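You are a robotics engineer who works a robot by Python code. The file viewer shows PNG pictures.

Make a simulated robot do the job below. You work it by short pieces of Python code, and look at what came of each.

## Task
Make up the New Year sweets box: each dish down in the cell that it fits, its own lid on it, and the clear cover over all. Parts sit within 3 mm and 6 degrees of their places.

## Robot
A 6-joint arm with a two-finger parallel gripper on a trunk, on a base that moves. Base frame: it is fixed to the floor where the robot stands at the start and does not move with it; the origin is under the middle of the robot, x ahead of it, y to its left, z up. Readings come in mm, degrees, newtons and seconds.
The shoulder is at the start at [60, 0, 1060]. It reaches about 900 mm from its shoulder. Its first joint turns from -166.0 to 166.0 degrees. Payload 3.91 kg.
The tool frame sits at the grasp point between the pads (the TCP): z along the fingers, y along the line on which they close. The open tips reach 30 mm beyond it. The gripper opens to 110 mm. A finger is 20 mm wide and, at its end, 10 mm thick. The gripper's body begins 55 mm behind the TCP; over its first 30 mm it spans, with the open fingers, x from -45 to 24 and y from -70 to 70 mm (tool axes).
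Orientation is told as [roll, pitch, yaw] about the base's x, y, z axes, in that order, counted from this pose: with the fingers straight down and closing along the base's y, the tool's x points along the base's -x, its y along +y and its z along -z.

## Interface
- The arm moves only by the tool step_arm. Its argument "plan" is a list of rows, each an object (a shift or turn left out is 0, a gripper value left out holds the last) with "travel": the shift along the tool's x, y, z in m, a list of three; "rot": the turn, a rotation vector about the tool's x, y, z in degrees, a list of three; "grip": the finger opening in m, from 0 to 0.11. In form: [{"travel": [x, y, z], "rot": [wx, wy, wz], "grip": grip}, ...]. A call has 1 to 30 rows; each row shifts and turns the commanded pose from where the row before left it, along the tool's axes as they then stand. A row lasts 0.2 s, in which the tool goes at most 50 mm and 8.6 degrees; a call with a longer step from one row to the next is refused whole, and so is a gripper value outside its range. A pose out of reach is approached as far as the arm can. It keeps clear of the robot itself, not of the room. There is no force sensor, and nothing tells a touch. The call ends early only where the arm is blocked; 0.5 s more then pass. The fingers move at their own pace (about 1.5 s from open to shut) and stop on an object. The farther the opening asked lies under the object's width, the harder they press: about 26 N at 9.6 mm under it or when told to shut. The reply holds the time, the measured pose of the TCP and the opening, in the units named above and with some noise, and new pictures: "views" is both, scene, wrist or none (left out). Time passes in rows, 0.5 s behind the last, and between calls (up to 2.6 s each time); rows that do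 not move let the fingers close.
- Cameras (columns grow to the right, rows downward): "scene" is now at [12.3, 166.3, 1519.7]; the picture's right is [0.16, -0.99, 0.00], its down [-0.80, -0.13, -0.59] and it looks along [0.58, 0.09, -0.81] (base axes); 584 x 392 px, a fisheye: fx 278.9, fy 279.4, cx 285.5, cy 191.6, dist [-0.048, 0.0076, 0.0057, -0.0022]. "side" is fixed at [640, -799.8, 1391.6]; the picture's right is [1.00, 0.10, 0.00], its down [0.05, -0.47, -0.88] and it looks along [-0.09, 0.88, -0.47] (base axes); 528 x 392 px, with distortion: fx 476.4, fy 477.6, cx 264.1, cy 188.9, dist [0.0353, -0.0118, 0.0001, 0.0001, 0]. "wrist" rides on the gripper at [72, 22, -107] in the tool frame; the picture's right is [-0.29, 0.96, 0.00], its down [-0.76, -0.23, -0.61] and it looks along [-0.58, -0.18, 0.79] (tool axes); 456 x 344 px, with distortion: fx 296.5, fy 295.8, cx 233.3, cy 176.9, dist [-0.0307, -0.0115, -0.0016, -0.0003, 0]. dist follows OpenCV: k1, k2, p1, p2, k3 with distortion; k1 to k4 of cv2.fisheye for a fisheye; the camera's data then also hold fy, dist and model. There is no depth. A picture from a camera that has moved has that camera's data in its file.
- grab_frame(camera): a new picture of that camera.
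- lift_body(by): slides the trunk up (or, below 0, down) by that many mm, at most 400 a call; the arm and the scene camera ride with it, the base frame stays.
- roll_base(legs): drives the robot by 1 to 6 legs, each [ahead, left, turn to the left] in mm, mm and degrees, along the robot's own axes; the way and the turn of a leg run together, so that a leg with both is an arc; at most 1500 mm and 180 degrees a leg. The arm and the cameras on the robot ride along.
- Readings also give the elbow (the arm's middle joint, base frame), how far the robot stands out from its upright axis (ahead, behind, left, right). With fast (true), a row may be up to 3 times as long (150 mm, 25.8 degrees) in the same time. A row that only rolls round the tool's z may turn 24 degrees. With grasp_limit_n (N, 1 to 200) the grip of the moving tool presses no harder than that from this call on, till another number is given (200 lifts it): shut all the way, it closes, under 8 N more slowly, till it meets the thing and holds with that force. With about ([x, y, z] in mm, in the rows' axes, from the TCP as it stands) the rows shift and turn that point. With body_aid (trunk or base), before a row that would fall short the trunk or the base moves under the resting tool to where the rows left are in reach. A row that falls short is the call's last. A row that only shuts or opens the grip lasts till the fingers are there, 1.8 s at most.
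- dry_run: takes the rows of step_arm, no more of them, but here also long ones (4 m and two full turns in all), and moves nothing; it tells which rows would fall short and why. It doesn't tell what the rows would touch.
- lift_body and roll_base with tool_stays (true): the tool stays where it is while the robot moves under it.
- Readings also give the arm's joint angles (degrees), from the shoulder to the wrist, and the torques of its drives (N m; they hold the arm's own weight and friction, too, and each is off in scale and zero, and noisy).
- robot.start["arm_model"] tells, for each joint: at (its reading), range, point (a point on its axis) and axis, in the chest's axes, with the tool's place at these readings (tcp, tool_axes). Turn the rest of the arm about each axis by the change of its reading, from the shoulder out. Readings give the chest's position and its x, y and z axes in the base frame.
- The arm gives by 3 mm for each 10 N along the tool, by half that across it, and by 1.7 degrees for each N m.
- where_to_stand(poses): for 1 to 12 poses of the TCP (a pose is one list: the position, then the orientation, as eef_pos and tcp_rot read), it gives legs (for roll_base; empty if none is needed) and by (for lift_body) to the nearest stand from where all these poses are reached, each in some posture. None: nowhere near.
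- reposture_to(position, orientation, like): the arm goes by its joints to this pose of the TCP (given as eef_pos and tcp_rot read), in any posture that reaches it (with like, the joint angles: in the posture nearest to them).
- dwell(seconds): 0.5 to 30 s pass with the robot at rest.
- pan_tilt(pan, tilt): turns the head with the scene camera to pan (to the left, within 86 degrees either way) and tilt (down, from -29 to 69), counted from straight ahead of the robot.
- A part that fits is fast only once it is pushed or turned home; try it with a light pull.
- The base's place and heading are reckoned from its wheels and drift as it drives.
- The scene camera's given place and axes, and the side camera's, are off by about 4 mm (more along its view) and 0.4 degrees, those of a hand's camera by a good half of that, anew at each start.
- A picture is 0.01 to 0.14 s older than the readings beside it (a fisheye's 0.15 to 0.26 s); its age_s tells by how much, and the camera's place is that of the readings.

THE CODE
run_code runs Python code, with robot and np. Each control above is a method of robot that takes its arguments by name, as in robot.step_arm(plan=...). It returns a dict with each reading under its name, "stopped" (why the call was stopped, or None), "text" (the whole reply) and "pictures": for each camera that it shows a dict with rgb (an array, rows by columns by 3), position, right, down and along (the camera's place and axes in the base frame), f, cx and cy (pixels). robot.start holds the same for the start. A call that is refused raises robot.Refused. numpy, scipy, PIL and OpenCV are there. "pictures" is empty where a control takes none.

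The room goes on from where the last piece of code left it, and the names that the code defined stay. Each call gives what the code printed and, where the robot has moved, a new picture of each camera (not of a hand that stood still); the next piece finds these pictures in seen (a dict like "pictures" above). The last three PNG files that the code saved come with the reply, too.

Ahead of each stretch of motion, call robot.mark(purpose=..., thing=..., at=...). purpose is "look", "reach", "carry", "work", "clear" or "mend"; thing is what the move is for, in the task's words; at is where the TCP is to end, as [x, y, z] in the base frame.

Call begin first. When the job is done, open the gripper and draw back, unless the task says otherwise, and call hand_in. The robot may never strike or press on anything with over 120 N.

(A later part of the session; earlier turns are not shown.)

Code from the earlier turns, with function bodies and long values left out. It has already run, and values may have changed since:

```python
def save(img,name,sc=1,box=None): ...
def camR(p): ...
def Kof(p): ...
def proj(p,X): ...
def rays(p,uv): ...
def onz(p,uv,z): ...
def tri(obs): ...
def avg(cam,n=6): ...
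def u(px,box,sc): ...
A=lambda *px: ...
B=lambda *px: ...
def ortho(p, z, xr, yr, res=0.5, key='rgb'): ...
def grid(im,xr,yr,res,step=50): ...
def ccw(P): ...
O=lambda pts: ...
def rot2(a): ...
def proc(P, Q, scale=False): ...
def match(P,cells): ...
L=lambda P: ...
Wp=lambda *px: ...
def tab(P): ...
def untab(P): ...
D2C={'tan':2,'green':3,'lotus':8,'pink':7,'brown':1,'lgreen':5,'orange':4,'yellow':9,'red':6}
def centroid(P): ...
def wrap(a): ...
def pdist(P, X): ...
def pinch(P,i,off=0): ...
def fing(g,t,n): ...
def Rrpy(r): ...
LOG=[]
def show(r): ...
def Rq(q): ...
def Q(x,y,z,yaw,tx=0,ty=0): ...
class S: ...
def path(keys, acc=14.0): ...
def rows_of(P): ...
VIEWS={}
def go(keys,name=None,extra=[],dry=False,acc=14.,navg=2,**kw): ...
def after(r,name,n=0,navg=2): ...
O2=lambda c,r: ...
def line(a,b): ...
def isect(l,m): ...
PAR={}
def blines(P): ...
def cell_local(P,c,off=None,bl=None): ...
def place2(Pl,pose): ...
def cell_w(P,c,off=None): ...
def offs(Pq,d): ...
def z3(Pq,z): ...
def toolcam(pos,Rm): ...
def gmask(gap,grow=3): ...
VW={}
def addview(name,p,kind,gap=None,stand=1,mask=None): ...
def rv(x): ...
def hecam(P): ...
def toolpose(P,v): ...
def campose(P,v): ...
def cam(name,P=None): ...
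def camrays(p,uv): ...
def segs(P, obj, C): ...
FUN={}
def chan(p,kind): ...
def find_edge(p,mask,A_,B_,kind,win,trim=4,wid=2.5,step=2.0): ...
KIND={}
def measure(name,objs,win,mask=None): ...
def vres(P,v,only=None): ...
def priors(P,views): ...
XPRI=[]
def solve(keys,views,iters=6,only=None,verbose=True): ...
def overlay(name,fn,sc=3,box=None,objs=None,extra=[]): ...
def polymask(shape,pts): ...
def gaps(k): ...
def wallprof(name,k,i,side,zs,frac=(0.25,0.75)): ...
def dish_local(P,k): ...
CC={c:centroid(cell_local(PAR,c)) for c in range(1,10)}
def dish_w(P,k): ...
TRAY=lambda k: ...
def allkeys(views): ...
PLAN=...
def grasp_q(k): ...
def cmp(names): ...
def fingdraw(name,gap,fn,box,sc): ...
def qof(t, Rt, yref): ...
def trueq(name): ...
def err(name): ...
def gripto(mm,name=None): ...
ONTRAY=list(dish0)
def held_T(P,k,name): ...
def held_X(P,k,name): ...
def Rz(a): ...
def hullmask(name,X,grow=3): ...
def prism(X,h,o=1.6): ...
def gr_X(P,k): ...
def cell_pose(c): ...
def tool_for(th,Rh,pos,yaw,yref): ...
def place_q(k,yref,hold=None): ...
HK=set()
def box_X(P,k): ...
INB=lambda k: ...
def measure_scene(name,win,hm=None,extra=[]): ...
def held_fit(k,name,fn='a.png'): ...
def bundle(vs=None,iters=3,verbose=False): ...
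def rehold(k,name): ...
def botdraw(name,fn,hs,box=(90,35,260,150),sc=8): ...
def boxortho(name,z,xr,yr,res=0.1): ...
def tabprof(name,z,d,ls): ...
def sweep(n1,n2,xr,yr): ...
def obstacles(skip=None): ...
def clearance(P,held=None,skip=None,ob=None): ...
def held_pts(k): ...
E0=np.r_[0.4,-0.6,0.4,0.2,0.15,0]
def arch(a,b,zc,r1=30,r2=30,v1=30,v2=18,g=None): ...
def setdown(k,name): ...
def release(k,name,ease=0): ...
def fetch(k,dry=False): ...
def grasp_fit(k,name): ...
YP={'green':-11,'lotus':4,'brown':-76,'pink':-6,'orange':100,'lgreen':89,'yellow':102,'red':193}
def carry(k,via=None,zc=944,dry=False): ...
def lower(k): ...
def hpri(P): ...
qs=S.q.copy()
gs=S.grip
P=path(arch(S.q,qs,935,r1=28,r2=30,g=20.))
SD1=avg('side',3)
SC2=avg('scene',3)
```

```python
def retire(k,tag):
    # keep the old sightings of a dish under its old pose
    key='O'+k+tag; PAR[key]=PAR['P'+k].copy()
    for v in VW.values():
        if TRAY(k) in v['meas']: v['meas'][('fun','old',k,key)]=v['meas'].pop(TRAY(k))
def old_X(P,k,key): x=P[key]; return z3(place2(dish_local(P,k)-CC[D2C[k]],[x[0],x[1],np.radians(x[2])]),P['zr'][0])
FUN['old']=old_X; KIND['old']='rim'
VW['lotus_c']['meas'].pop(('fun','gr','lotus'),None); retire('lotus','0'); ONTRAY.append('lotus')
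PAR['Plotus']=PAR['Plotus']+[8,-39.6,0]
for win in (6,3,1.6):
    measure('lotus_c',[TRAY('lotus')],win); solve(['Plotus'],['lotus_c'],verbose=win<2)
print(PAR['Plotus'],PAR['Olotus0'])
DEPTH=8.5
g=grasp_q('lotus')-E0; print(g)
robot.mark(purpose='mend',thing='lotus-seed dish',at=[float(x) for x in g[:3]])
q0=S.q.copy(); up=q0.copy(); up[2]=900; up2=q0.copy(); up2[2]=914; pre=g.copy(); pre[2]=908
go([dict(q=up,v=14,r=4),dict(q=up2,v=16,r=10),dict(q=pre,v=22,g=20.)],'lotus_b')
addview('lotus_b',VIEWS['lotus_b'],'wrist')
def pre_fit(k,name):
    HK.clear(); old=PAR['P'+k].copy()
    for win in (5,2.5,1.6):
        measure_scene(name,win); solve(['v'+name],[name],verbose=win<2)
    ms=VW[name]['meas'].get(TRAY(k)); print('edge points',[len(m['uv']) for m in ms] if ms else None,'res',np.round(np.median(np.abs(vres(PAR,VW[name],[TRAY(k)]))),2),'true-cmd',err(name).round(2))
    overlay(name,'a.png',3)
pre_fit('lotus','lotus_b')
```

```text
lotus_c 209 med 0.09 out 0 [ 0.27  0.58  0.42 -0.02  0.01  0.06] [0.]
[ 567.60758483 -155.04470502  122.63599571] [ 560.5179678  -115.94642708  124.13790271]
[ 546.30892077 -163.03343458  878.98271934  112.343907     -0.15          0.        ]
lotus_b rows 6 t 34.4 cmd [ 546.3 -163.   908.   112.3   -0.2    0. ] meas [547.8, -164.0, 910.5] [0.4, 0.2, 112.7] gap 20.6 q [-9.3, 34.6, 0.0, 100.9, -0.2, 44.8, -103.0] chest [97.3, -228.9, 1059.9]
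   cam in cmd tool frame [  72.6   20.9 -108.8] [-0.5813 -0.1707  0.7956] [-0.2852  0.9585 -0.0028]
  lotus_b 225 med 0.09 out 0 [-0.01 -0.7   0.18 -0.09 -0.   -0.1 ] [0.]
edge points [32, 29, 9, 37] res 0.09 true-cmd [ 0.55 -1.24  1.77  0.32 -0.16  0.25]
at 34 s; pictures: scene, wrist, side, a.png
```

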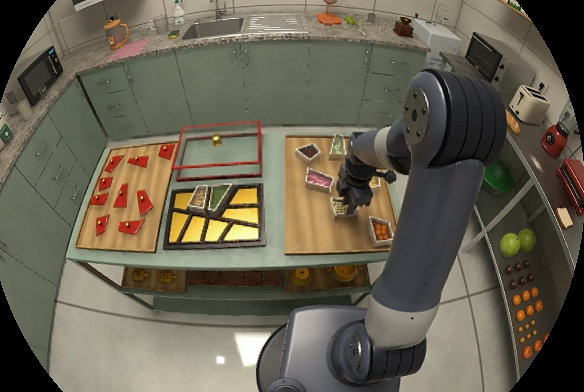

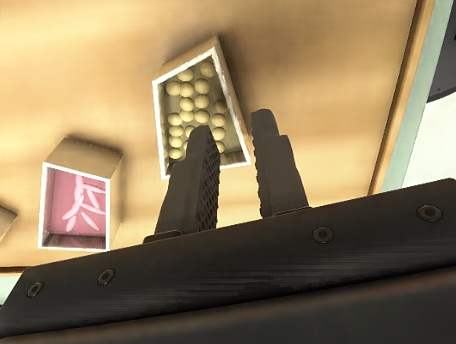

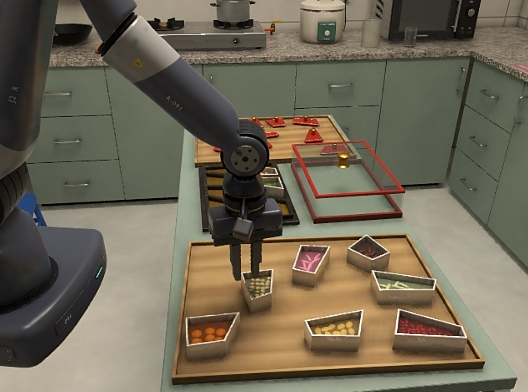

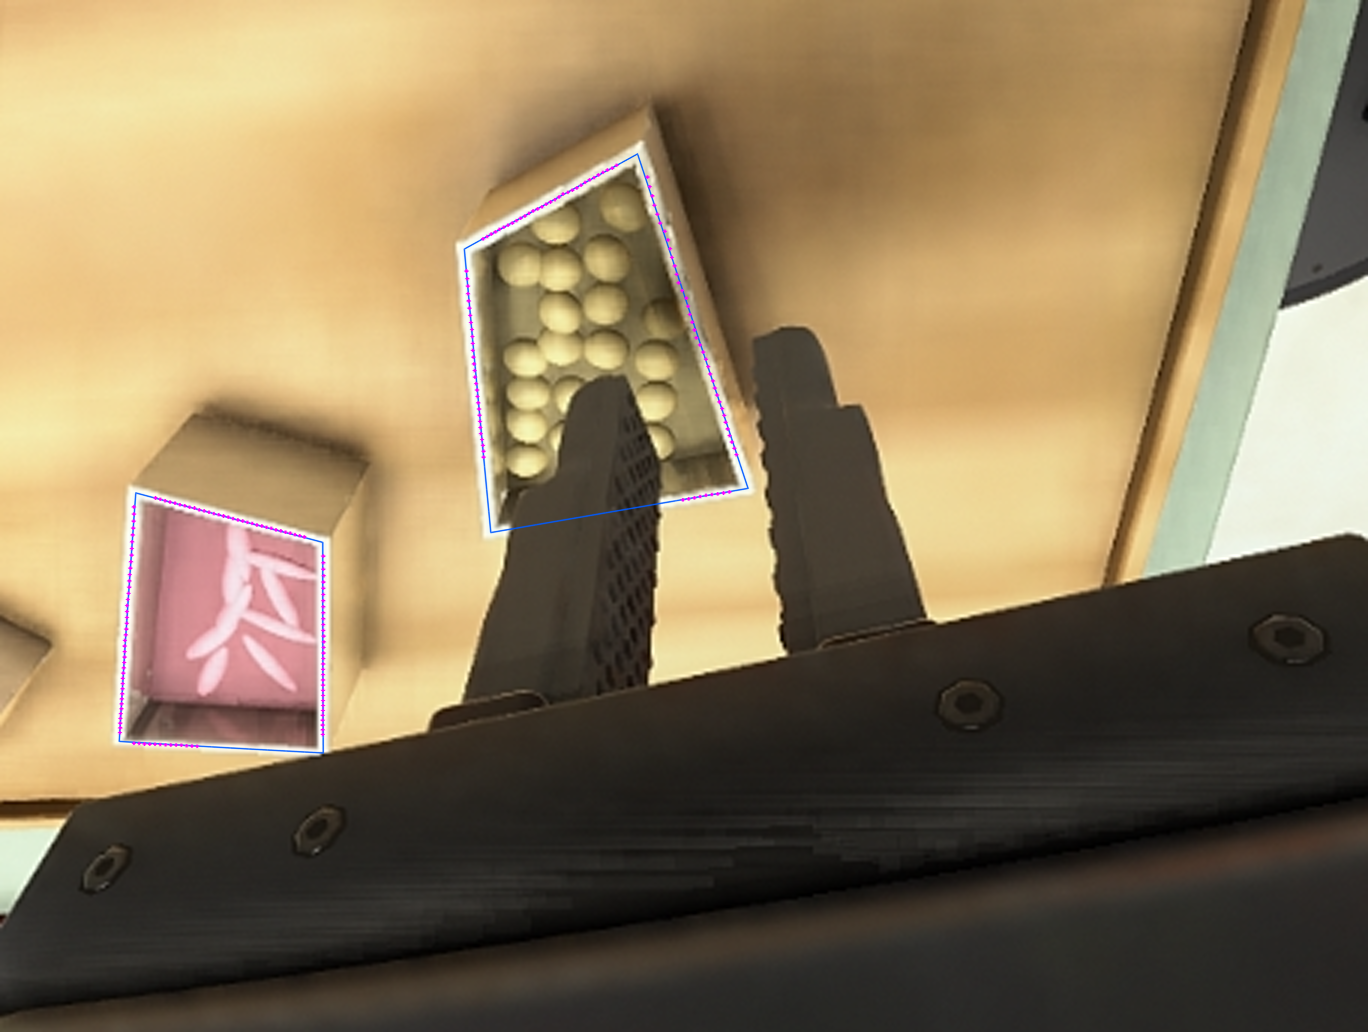

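```python
def approach(k,dry=False,zc=935):
    g=grasp_q(k)-E0; pre=g+[0,0,27,0,0,0]; S.grip0=S.grip
    ks=arch(S.q,pre,zc,r1=28,r2=40,g=20.)
    P=path(ks); print(len(P)-1,'rows; clearance',clearance(P))
    if dry: return go(ks,dry=True)
    robot.mark(purpose='reach',thing=k+' dish',at=[float(x) for x in g[:3]])
    r=go(ks,k+'_b')
    if r['stopped']: return
    addview(k+'_b',VIEWS[k+'_b'],'wrist'); pre_fit(k,k+'_b')
def pinch_it(k):
    g=grasp_q(k)-(err(k+'_b')*0.7+E0*0.3); name=k+'_c'
    if name in VW: name=k+'_c2'
    r=go([dict(q=g,v=11)],name,extra=[{},{'grip':0.0}],acc=9)
    if r['stopped']: return
    addview(name,VIEWS[name],'wrist'); grasp_fit(k,name); overlay(name,'a.png',3); print(r['joint torques'])
    return 1.5<r['finger_gap']<3.6
ok=pinch_it('lotus'); print(ok)
```

```text
lotus_c2 rows 6 t 36.1 cmd [ 546.2 -162.6  878.   112.3    0.1   -0.2] meas [547.8, -163.2, 881.3] [0.0, 0.1, 112.2] gap 2.5 q [-9.2, 38.6, 0.0, 101.7, 0.3, 39.7, -103.0] chest [97.4, -228.9, 1060.0]
   cam in cmd tool frame [  71.7   20.8 -107.5] [-0.5816 -0.1767  0.794 ] [-0.2917  0.9566 -0.0008]
  lotus_c2 166 med 0.09 out 0 [ 0.42 -1.07  0.3   0.03 -0.09 -0.13] [0.]
dish moved by [ 1.38  0.31 -0.29] true-cmd [ 1.43 -0.44  0.77 -0.1   0.12  0.05]
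rim in tool [[38.4, -0.3, 20.8], [32.3, -34.6, 21.0], [-26.4, -56.7, 21.2], [-31.6, -0.2, 21.0]]
[0.12, -12.98, -1.25, -2.76, 0.04, 0.16, 0.09]
True
at 36 s; pictures: scene, wrist, side, a.png
```

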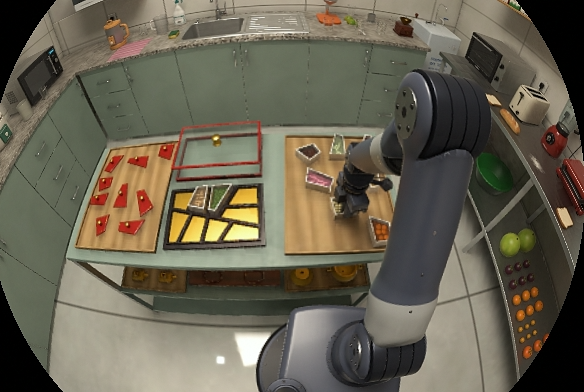

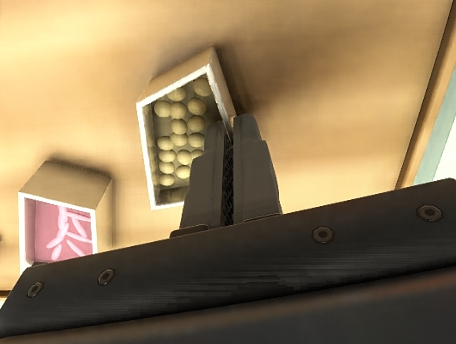

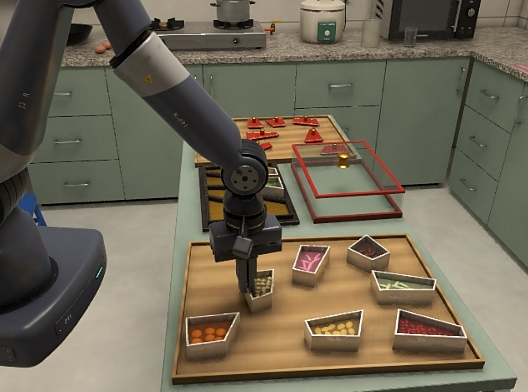

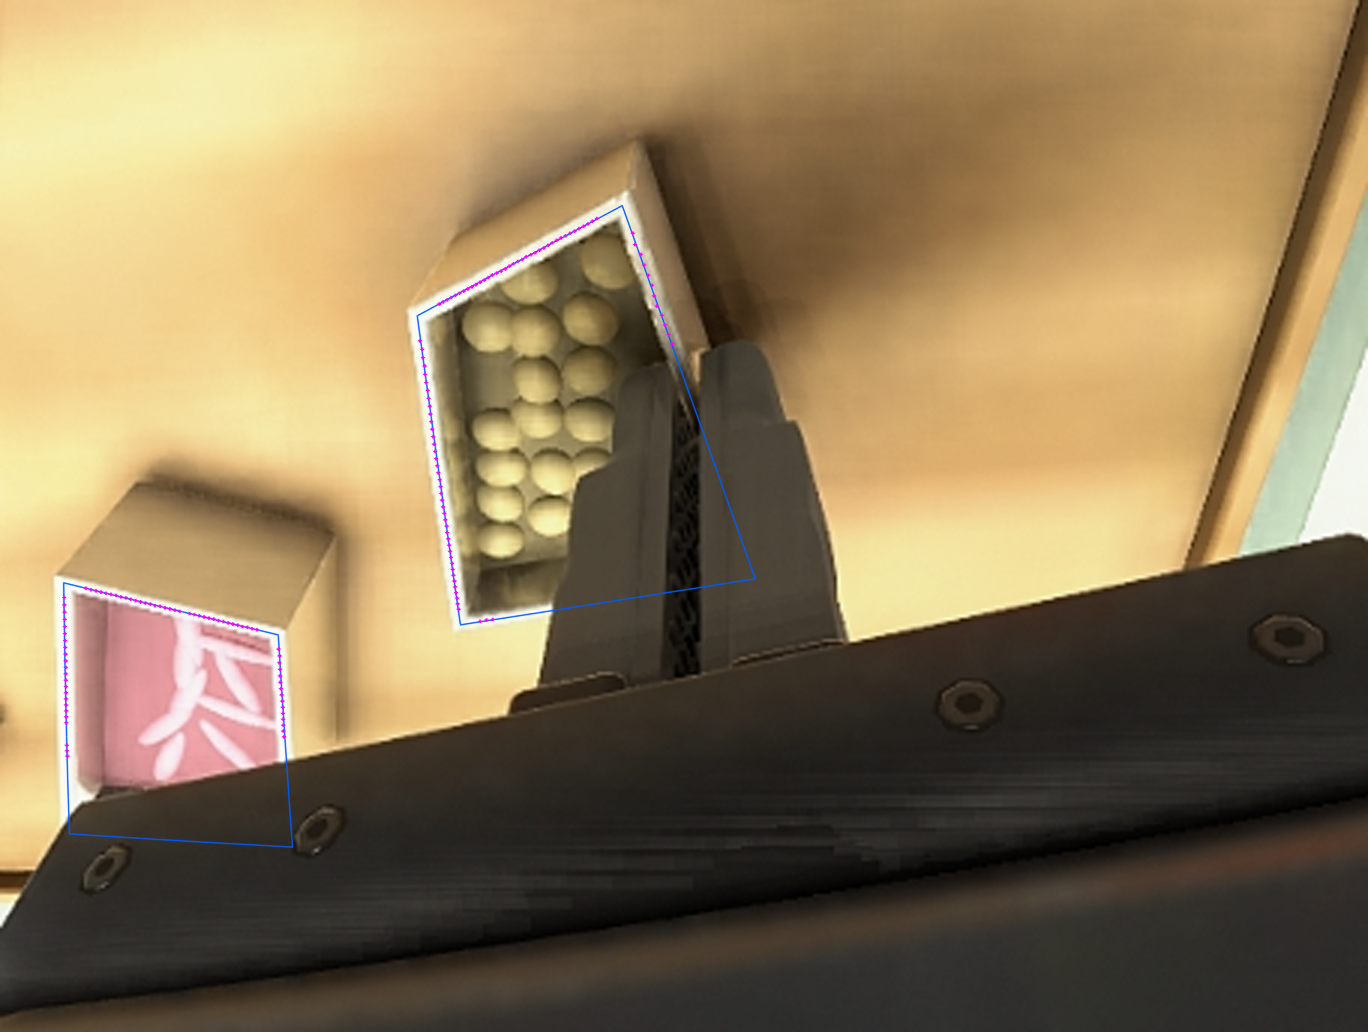

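```python
carry('lotus')
```

```text
20 rows; clearance {'green': 14.3, 'tan': 21.7}
lotus_e rows 20 t 41.1 cmd [439.3 219.8 898.9   3.9   0.   -0.1] meas [440.7, 218.4, 901.6] [-0.1, 0.0, 3.9] gap 2.4 q [-57.4, 50.6, 0.0, 72.3, -0.2, 57.0, 53.8] chest [98.0, -226.9, 1059.8]
   cam in cmd tool frame [  69.9   20.  -107.5] [-0.5818 -0.1758  0.794 ] [-0.2884  0.9574  0.0007]
  lotus_e 548 med 0.09 out 0 [-0.94 -0.1   0.11 -0.06  0.05 -0.09] [-0.05]
held delta [ 0.2   0.09  0.03 -0.07  0.15 -0.04] sd [0.13 0.11 0.3  0.28 0.29 0.13] tool sd [0.12 0.09 0.1  0.04 0.08 0.03] true-cmd [ 1.25 -1.85  0.53  0.14  0.16  0.14]
bottom centre off [ 0.41 -1.16 16.08] rot off [ 0.03  0.29 -0.03]
at 41 s; pictures: scene, wrist, side, a.png
```

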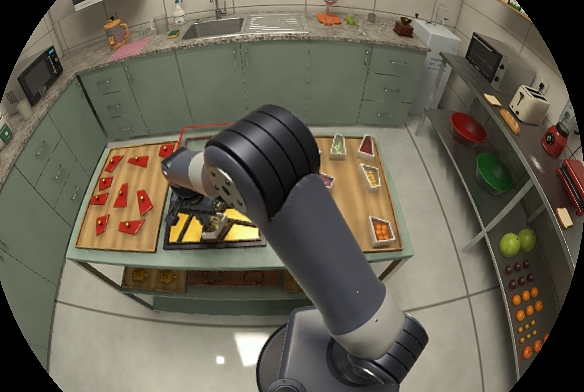

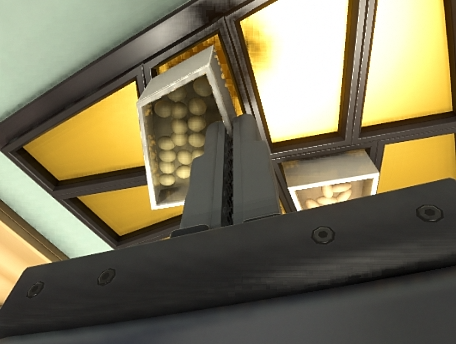

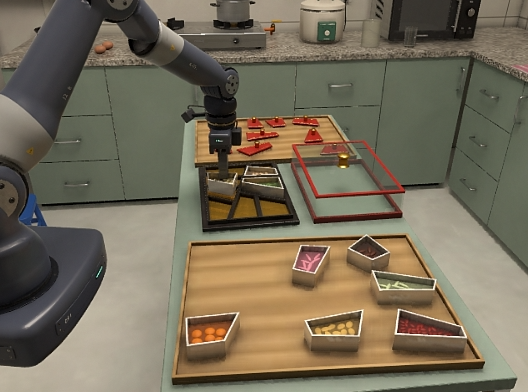

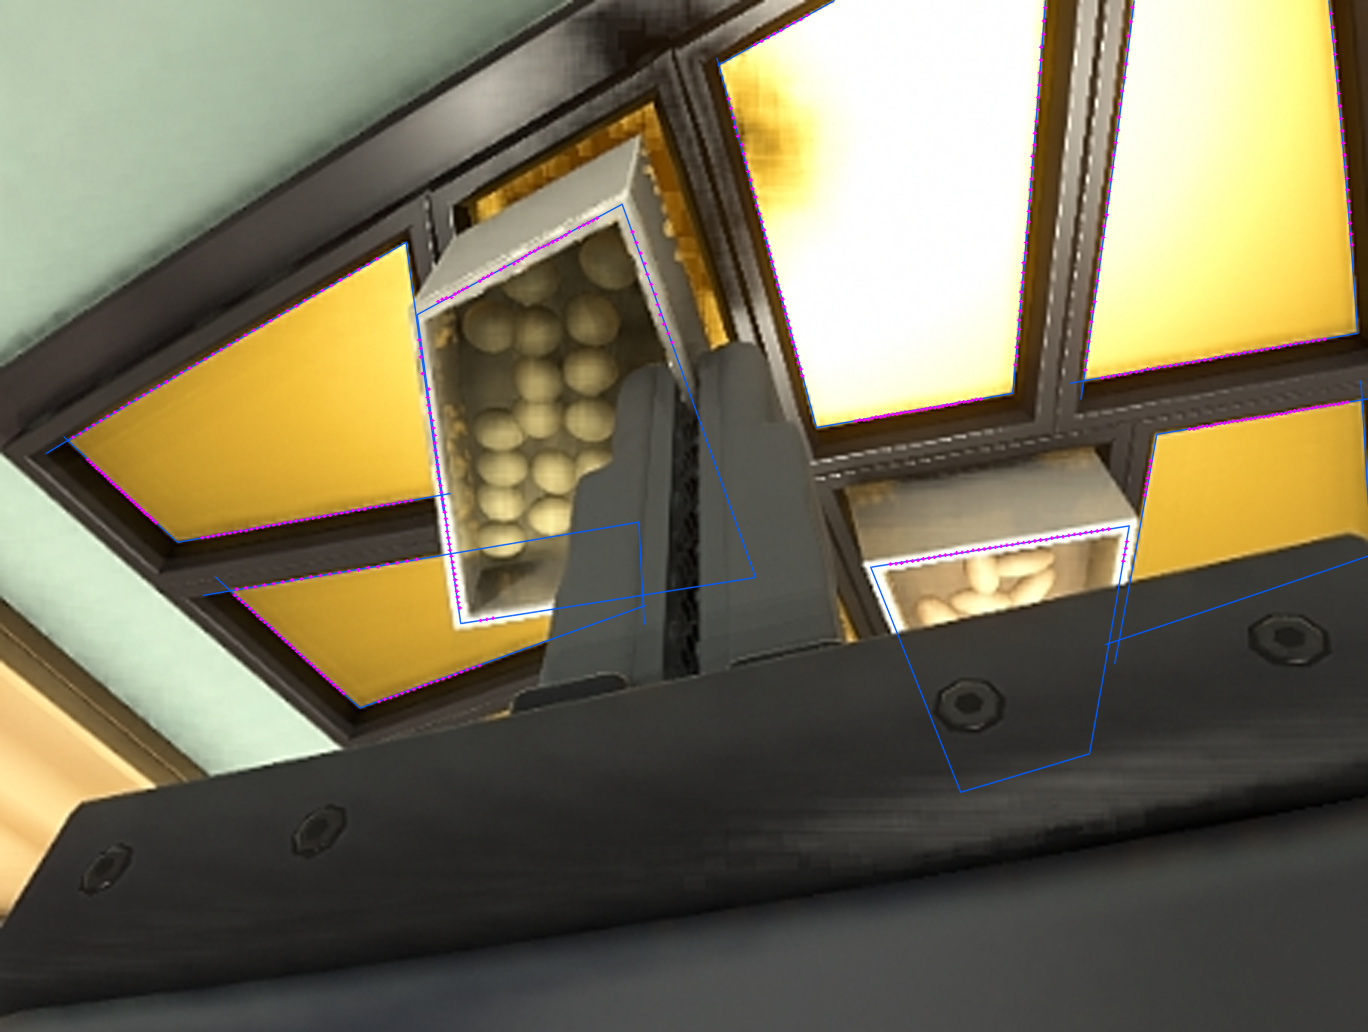

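```python
lower('lotus')
approach('brown',dry=True)
print(grasp_q('brown'))
```

```text
[ -0.7    1.2  -16.1    0.03   0.05  -0.29]
lotus_f rows 4 t 42.2 cmd [438.6 221.  882.    3.9   0.1  -0.4] meas [441.3, 219.9, 883.6] [-0.2, -0.1, 3.9] gap 2.4 q [-57.6, 52.3, 0.0, 72.4, -0.3, 55.2, 54.0] chest [97.9, -226.9, 1059.9]
   cam in cmd tool frame [  71.1   21.  -108. ] [-0.5781 -0.1784  0.7962] [-0.2924  0.9563  0.0019]
  lotus_f 494 med 0.12 out 0 [ 0.99 -0.57  0.88  0.01  0.09  0.12] [-0.02]
held delta [ 0.2   0.08 -0.05 -0.02  0.22 -0.03] sd [0.12 0.11 0.3  0.28 0.28 0.13] tool sd [0.1  0.07 0.09 0.04 0.09 0.03] true-cmd [ 1.37 -1.79  1.53  0.11  0.1   0.39]
bottom centre off [-0.16  0.06  0.27] rot off [-0.01  0.32 -0.03]
torques [[-0.19, -19.12, -1.26, -4.45, 0.14, 0.03, 0.13], [-0.87, -17.7, -1.23, -3.59, 0.16, 0.02, 0.17]]
13 rows; clearance {'brown': 18.0}
13 every row is in reach
[744.33208017 -16.11425233 879.38271934  52.8383817    0.           0.        ]
at 42 s; pictures: scene, wrist, side, a.png
```

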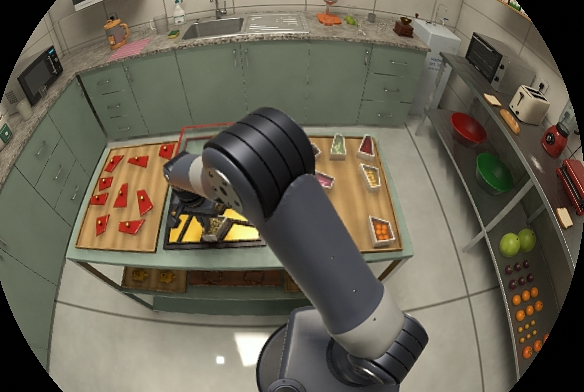

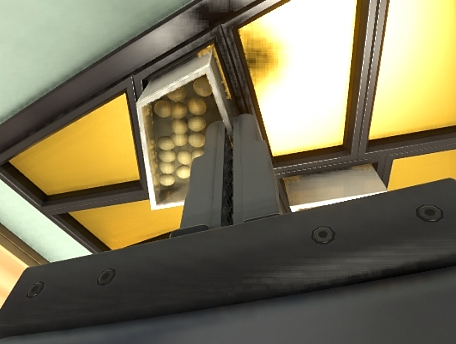

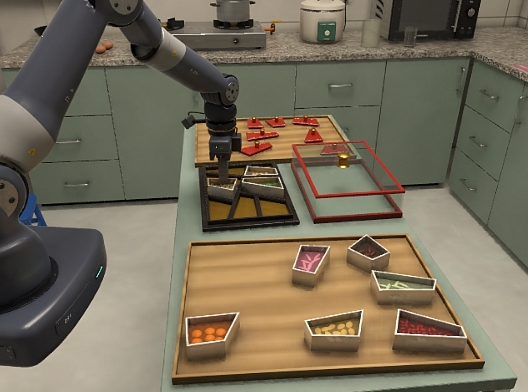

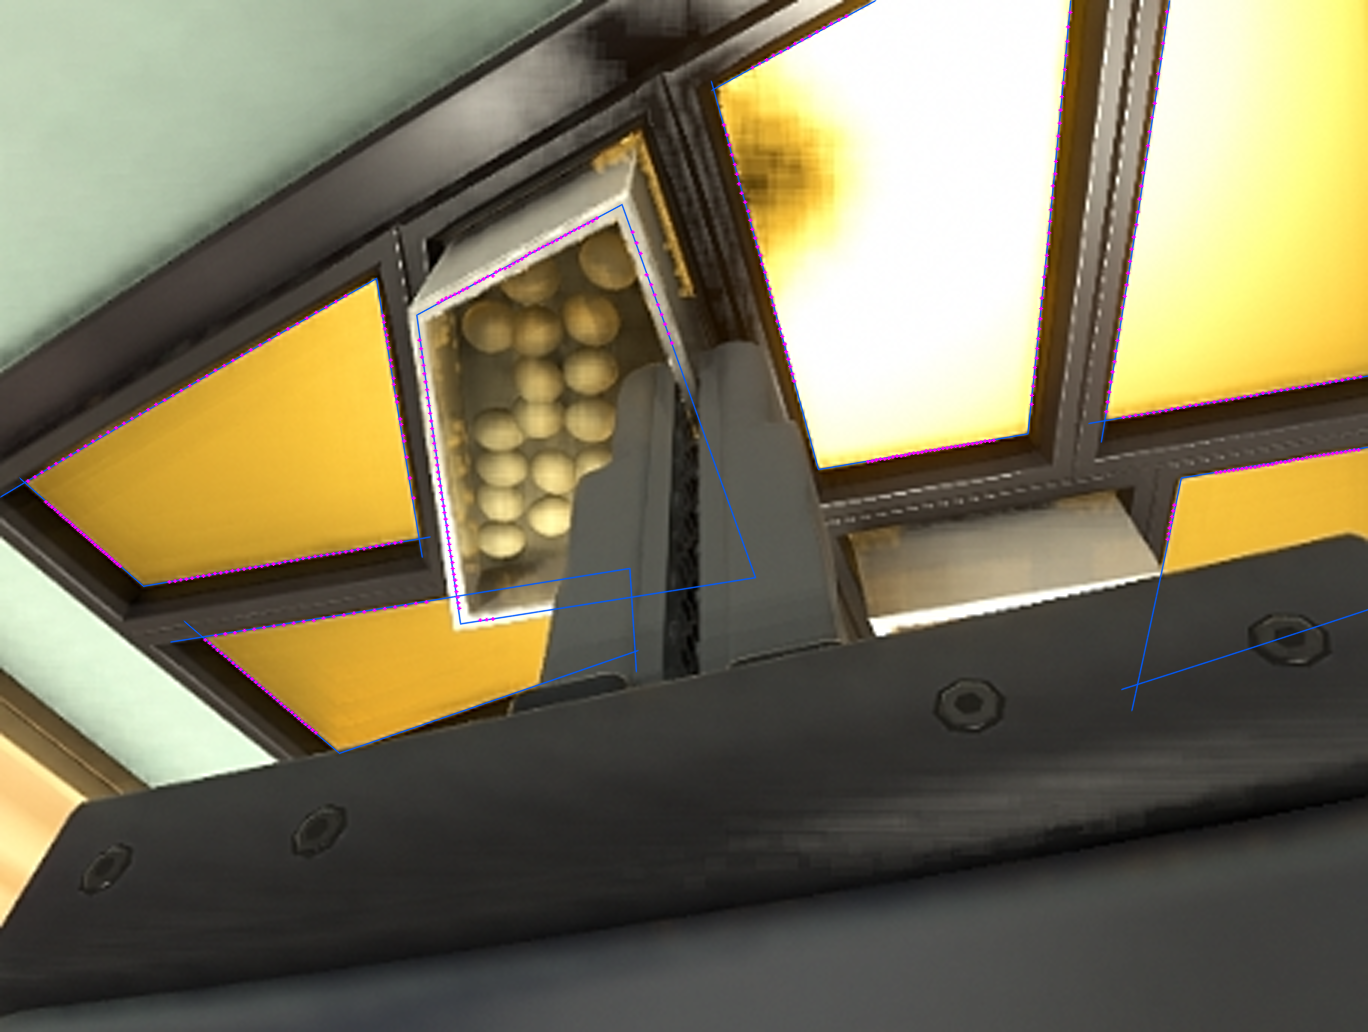

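```python
def dryposes(qs):
    P=[np.r_[S.q,S.grip]]
    for q in qs:
        n=int(np.ceil(abs(q[3]-P[-1][3])/90+1e-6)); a=P[-1]
        for t in np.linspace(0,1,n+1)[1:]: P.append(a+(np.r_[q,S.grip]-a)*t)
    return robot.dry_run(plan=rows_of(np.array(P)))['text']
SHn=np.array([157.9,-228.5])
for k in ['brown','pink','orange','lgreen','yellow','red']:
    g=grasp_q(k); x=PAR['P'+k]; Rt=Rq(g); h=(Rt.T@(np.r_[x[:2],PAR['zr']]-g[:3]),Rt.T@Rz(x[2])); pq=place_q(k,YP[k],h)
    up=lambda q:np.r_[q[:2],944,q[3:]]
    print(k,g.round(0),pq.round(0),np.linalg.norm(g[:2]-SHn).round(),np.linalg.norm(pq[:2]-SHn).round(),dryposes([up(S.q),up(g),g,up(g),up(pq),pq]))
```

```text
brown [744. -16. 879.  53.   0.   0.] [548. 340. 884. -76.   0.   0.] 624.0 690.0 every row is in reach
pink [ 677.  -82.  879. -109.    0.    0.] [431. 281. 884.  -6.  -0.   0.] 539.0 578.0 every row is in reach
orange [ 498. -244.  879.   14.    0.    0.] [544. 133. 884. 103.   0.   0.] 341.0 528.0 every row is in reach
lgreen [ 817. -109.  879.   -7.    0.    0.] [486. 132. 884.  89.   0.   0.] 670.0 488.0 every row is in reach
yellow [ 693. -224.  879.   20.    0.    0.] [428. 113. 884. 104.   0.   0.] 535.0 435.0 every row is in reach
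red [ 834. -251.  879.    2.    0.    0.] [427. 338. 884. 194.   0.   0.] 676.0 627.0 every row is in reach
at 42 s; pictures: scene, wrist, side
```

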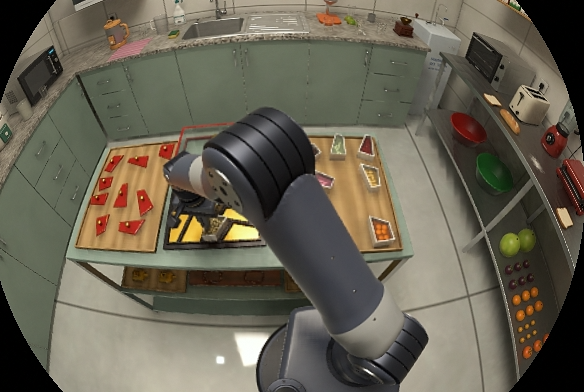

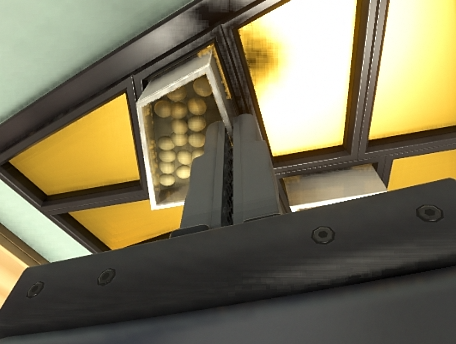

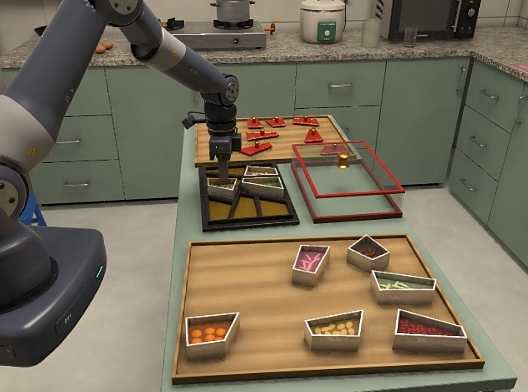

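```python
PLAN['brown']=(0,-1,37); YP['brown']=-92
k='brown'; g=grasp_q(k); x=PAR['P'+k]; Rt=Rq(g); h=(Rt.T@(np.r_[x[:2],PAR['zr']]-g[:3]),Rt.T@Rz(x[2])); pq=place_q(k,YP[k],h); up=lambda q:np.r_[q[:2],944,q[3:]]
print(g.round(0),pq.round(0),np.linalg.norm(g[:2]-SHn).round(),np.linalg.norm(pq[:2]-SHn).round(),dryposes([up(S.q),up(g),g,up(g),up(pq),pq]))
print('rim in tool',(z3(offs(dish_local(PAR,k),-1.5)-CC[D2C[k]],0)@h[1].T+h[0]).round(1).tolist())
def release(k,name,ease=0):
    setdown(k,name); robot.mark(purpose='clear',thing=k+' dish',at=[float(x) for x in S.q[:3]])
    r=robot.step_arm(plan=[{'grip':0.018}]); S.grip=18.; after(r,None); print('in box',PAR['B'+k].round(2))
def approach(k,dry=False,zc=935,via=None):
    g=grasp_q(k)-E0; pre=g+[0,0,28,0,0,0]
    ks=arch(S.q,pre,zc,r1=28,r2=40)
    if via is not None:
        f_=via[2]; q=ks[0]['q']*(1-f_)+ks[1]['q']*f_; q[:2]=via[:2]; ks.insert(1,dict(q=q,r=150))
    P=path(ks); cl=clearance(P[2:]); print(len(P)-1,'rows; clearance',cl)
    if dry: return go(ks,dry=True)
    robot.mark(purpose='reach',thing=k+' dish',at=[float(x) for x in g[:3]])
    r=go(ks,k+'_b')
    if r['stopped']: return
    addview(k+'_b',VIEWS[k+'_b'],'wrist'); pre_fit(k,k+'_b')
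E0=np.r_[0.9,-1.0,0.7,0.15,0.1,0.1]
release('lotus','lotus_f'); approach('brown')
```

```text
[785. -57. 879.  37.   0.   0.] [490. 334. 884. -91.   0.   0.] 650.0 654.0 every row is in reach
rim in tool [[18.8, 1.5, 21.5], [-22.1, 1.5, 21.5], [-25.2, 64.8, 21.5], [32.0, 48.9, 21.5]]
None rows 0 t 42.8 cmd [438.6 221.  882.    3.9   0.1  -0.4] meas [440.0, 221.4, 883.3] [-0.2, -0.1, 3.9] gap 18.5 q [-57.6, 52.5, 0.0, 72.2, -0.3, 55.3, 54.1] chest [97.9, -226.9, 1059.8]
in box [ 0.04  0.06 -0.03]
15 rows; clearance {'lotus': 16.4, 'brown': 18.8}
brown_b rows 15 t 46.4 cmd [784.  -56.3 906.7  37.2  -0.1  -0.1] meas [787.3, -57.4, 908.2] [0.0, 0.0, 37.0] gap 18.5 q [-15.0, 69.2, 0.0, 33.2, 0.1, 77.4, -21.8] chest [99.0, -228.6, 1060.5]
   cam in cmd tool frame [  70.1   20.2 -108.7] [-0.5808 -0.1787  0.7942] [-0.2927  0.9563  0.0012]
  brown_b 261 med 0.12 out 0 [-1.57 -0.63 -0.39  0.12 -0.14 -0.05] [0.]
edge points [30, 18, 38, 40] res 0.1 true-cmd [ 1.05 -1.26  1.24 -0.08  0.11 -0.09]
at 46 s; pictures: scene, wrist, side, a.png
```

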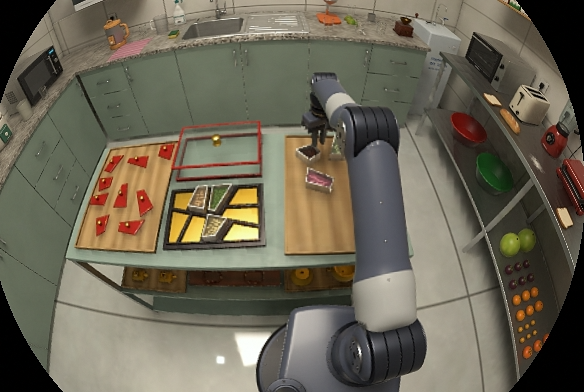

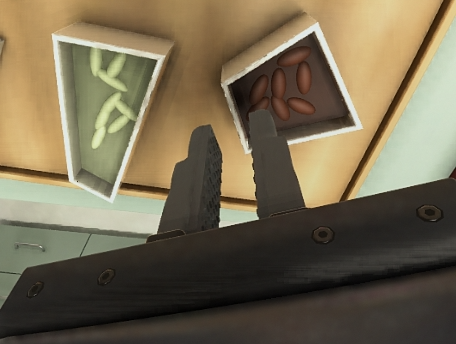

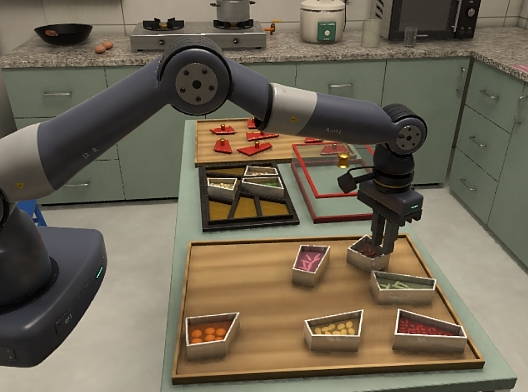

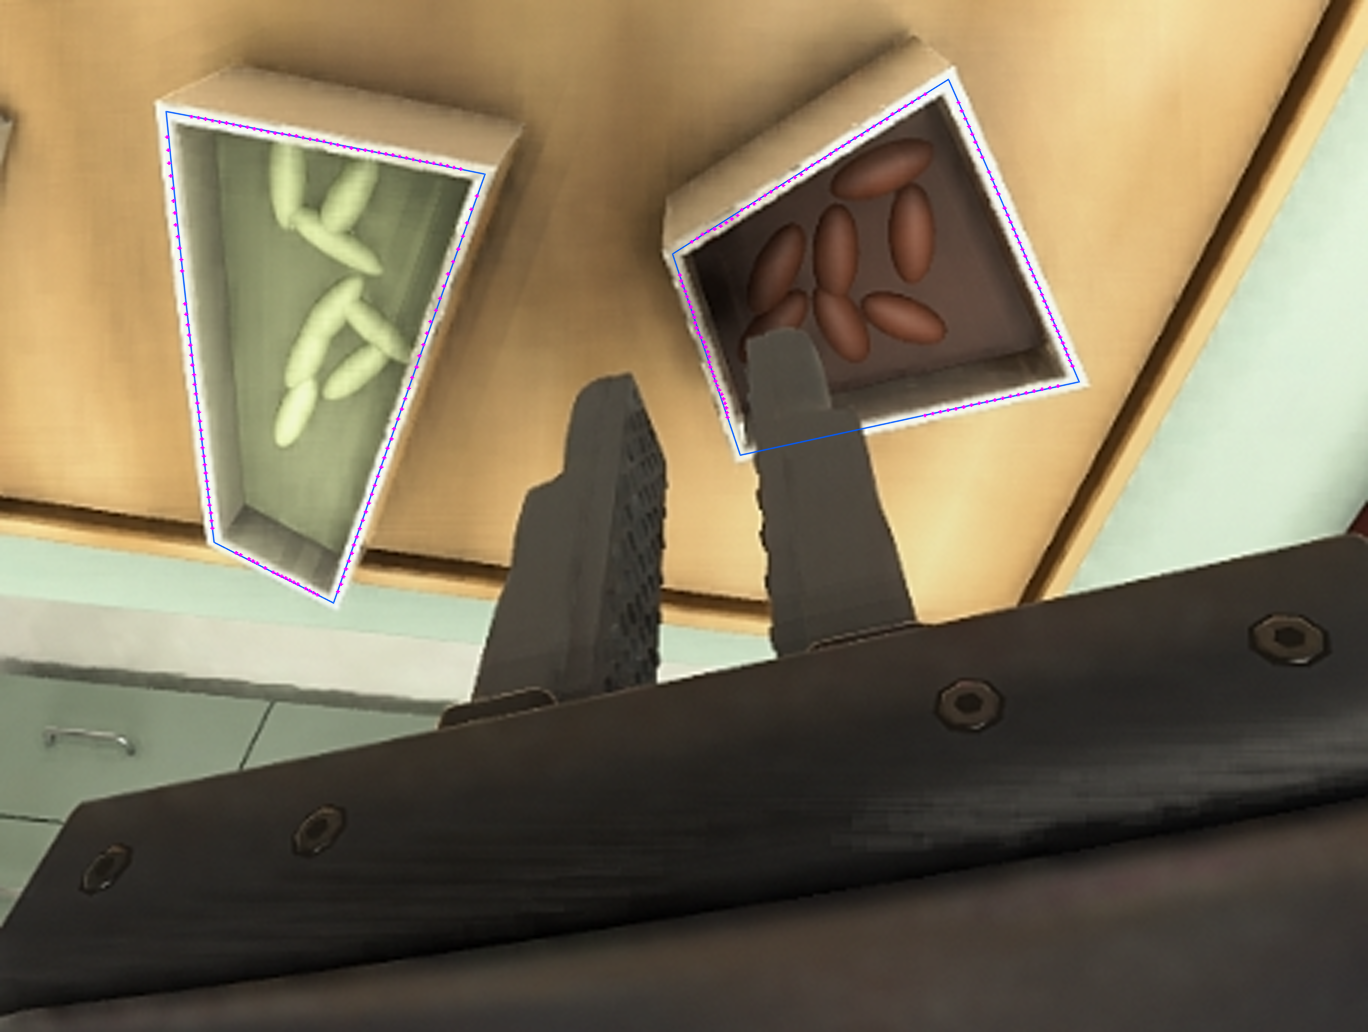

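```python
bundle()
ok=pinch_it('brown')
if ok:
    carry('brown',zc=968,dry=True)
```

```text
{'box': array([489.78, 218.54,   0.25]), 'half': array([ 94.78, 139.78]), 'zf': array([828.34]), 'hf': array([7.3]), 'w': array([6.09]), 'zr': array([857.76]), 'he': array([-0.09, -1.32,  4.79, -0.14, -0.01,  0.01]), 'gapd': array([2.36]), 'hd': array([33.7])}
brown_c rows 6 t 48.0 cmd [784.1 -55.9 878.1  37.5  -0.1  -0. ] meas [787.3, -57.1, 879.7] [0.0, 0.0, 37.5] gap 2.7 q [-15.1, 71.5, 0.0, 33.9, 0.0, 74.7, -22.2] chest [99.0, -228.6, 1060.5]
   cam in cmd tool frame [  70.5   19.9 -107.1] [-0.58   -0.1766  0.7953] [-0.2894  0.9572  0.0016]
  brown_c 212 med 0.1 out 0 [-0.94  0.12  1.12  0.05 -0.03  0.  ] [0.]
dish moved by [ 0.08 -0.14  0.06] true-cmd [ 1.31 -0.83  0.97  0.17  0.1   0.15]
rim in tool [[19.9, -0.3, 21.3], [-23.7, -0.4, 21.2], [-27.1, 66.5, 21.2], [33.7, 49.8, 21.3]]
[-0.25, -22.48, -1.28, -5.77, 0.11, 0.16, 0.15]
25 rows; clearance {'tan': 15.1}
25 every row is in reach
at 48 s; pictures: scene, wrist, side, a.png
```

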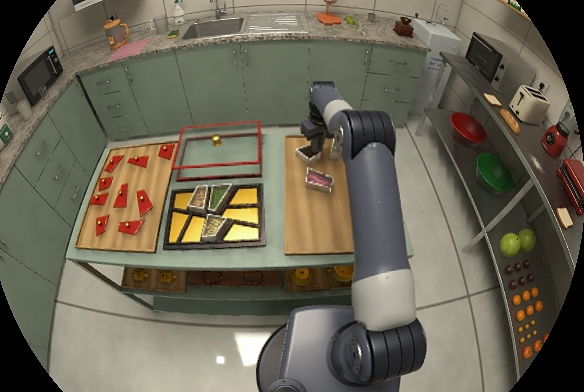

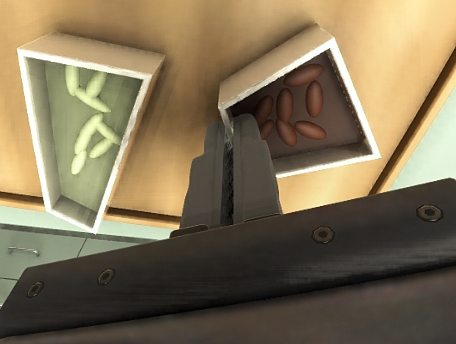

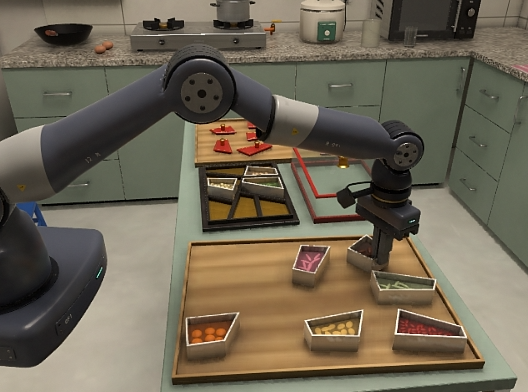

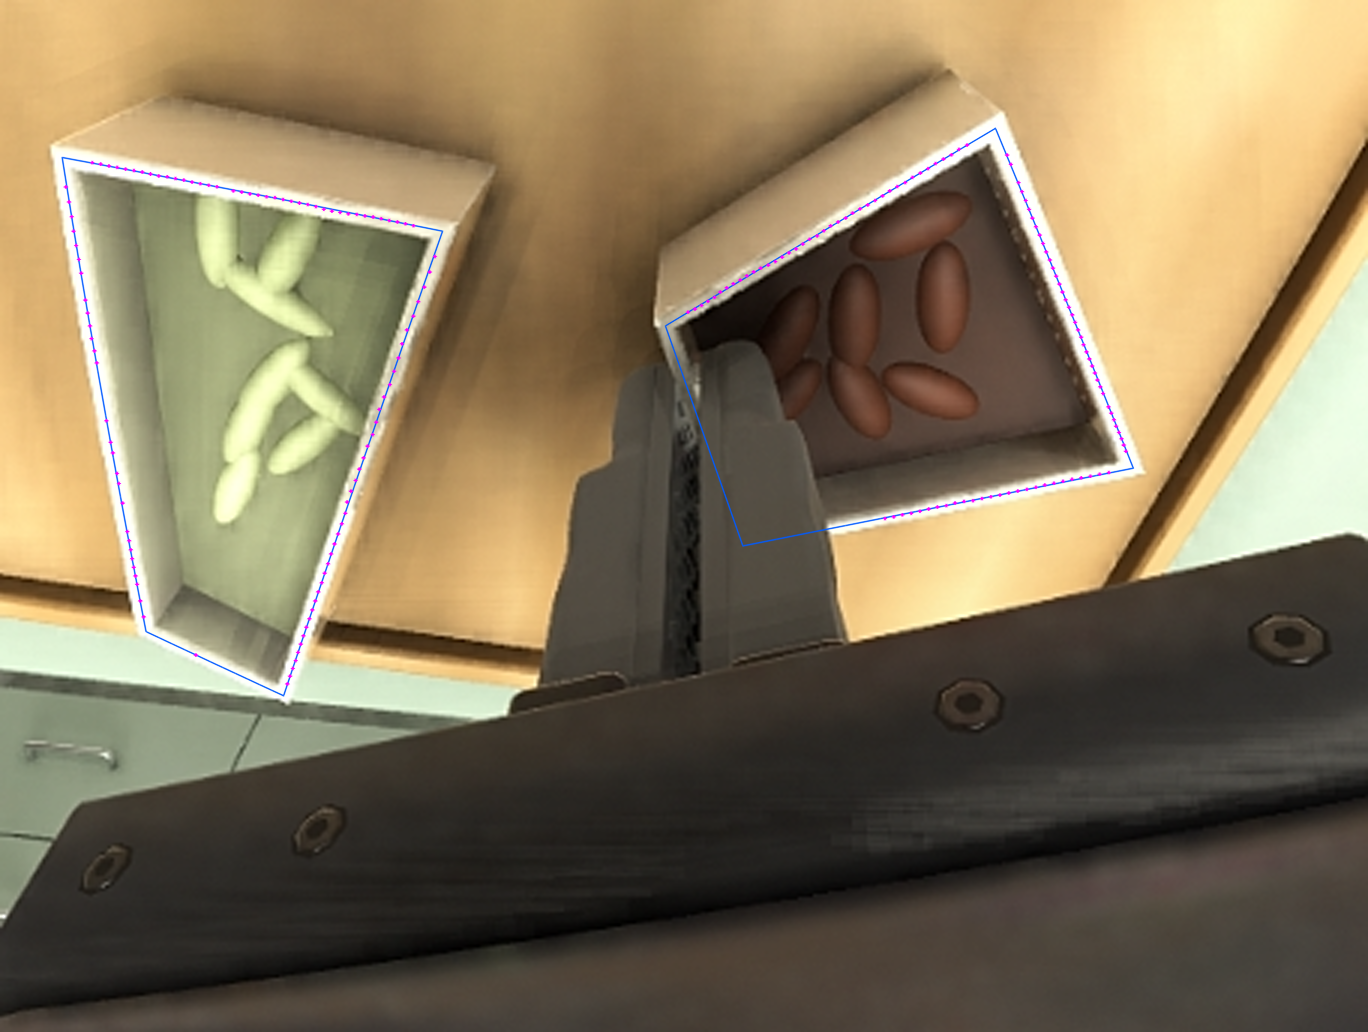

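```python
carry('brown',zc=968)
```

```text
25 rows; clearance {'tan': 15.1}
brown_e rows 25 t 53.5 cmd [489.8 335.4 898.9 -91.3  -0.1   0. ] meas [490.1, 333.4, 900.7] [0.0, 0.1, -90.8] gap 2.3 q [-59.1, 69.9, 0.0, 33.3, 0.1, 76.7, 150.2] chest [97.5, -227.1, 1059.7]
   cam in cmd tool frame [  69.2   21.3 -107.1] [-0.5834 -0.174   0.7934] [-0.2839  0.9588  0.0017]
  brown_e 253 med 0.06 out 0 [ 1.09  0.68  0.28  0.03 -0.04  0.08] [0.01]
held delta [ 0.16 -0.06  0.09  0.32  0.07  0.01] sd [0.14 0.09 0.3  0.27 0.27 0.13] tool sd [0.18 0.16 0.32 0.12 0.12 0.08] true-cmd [ 0.63 -2.22  0.35  0.58  0.13  0.06]
bottom centre off [-0.51 -0.83 15.37] rot off [0.04 0.35 0.41]
at 53 s; pictures: scene, wrist, side, a.png
```

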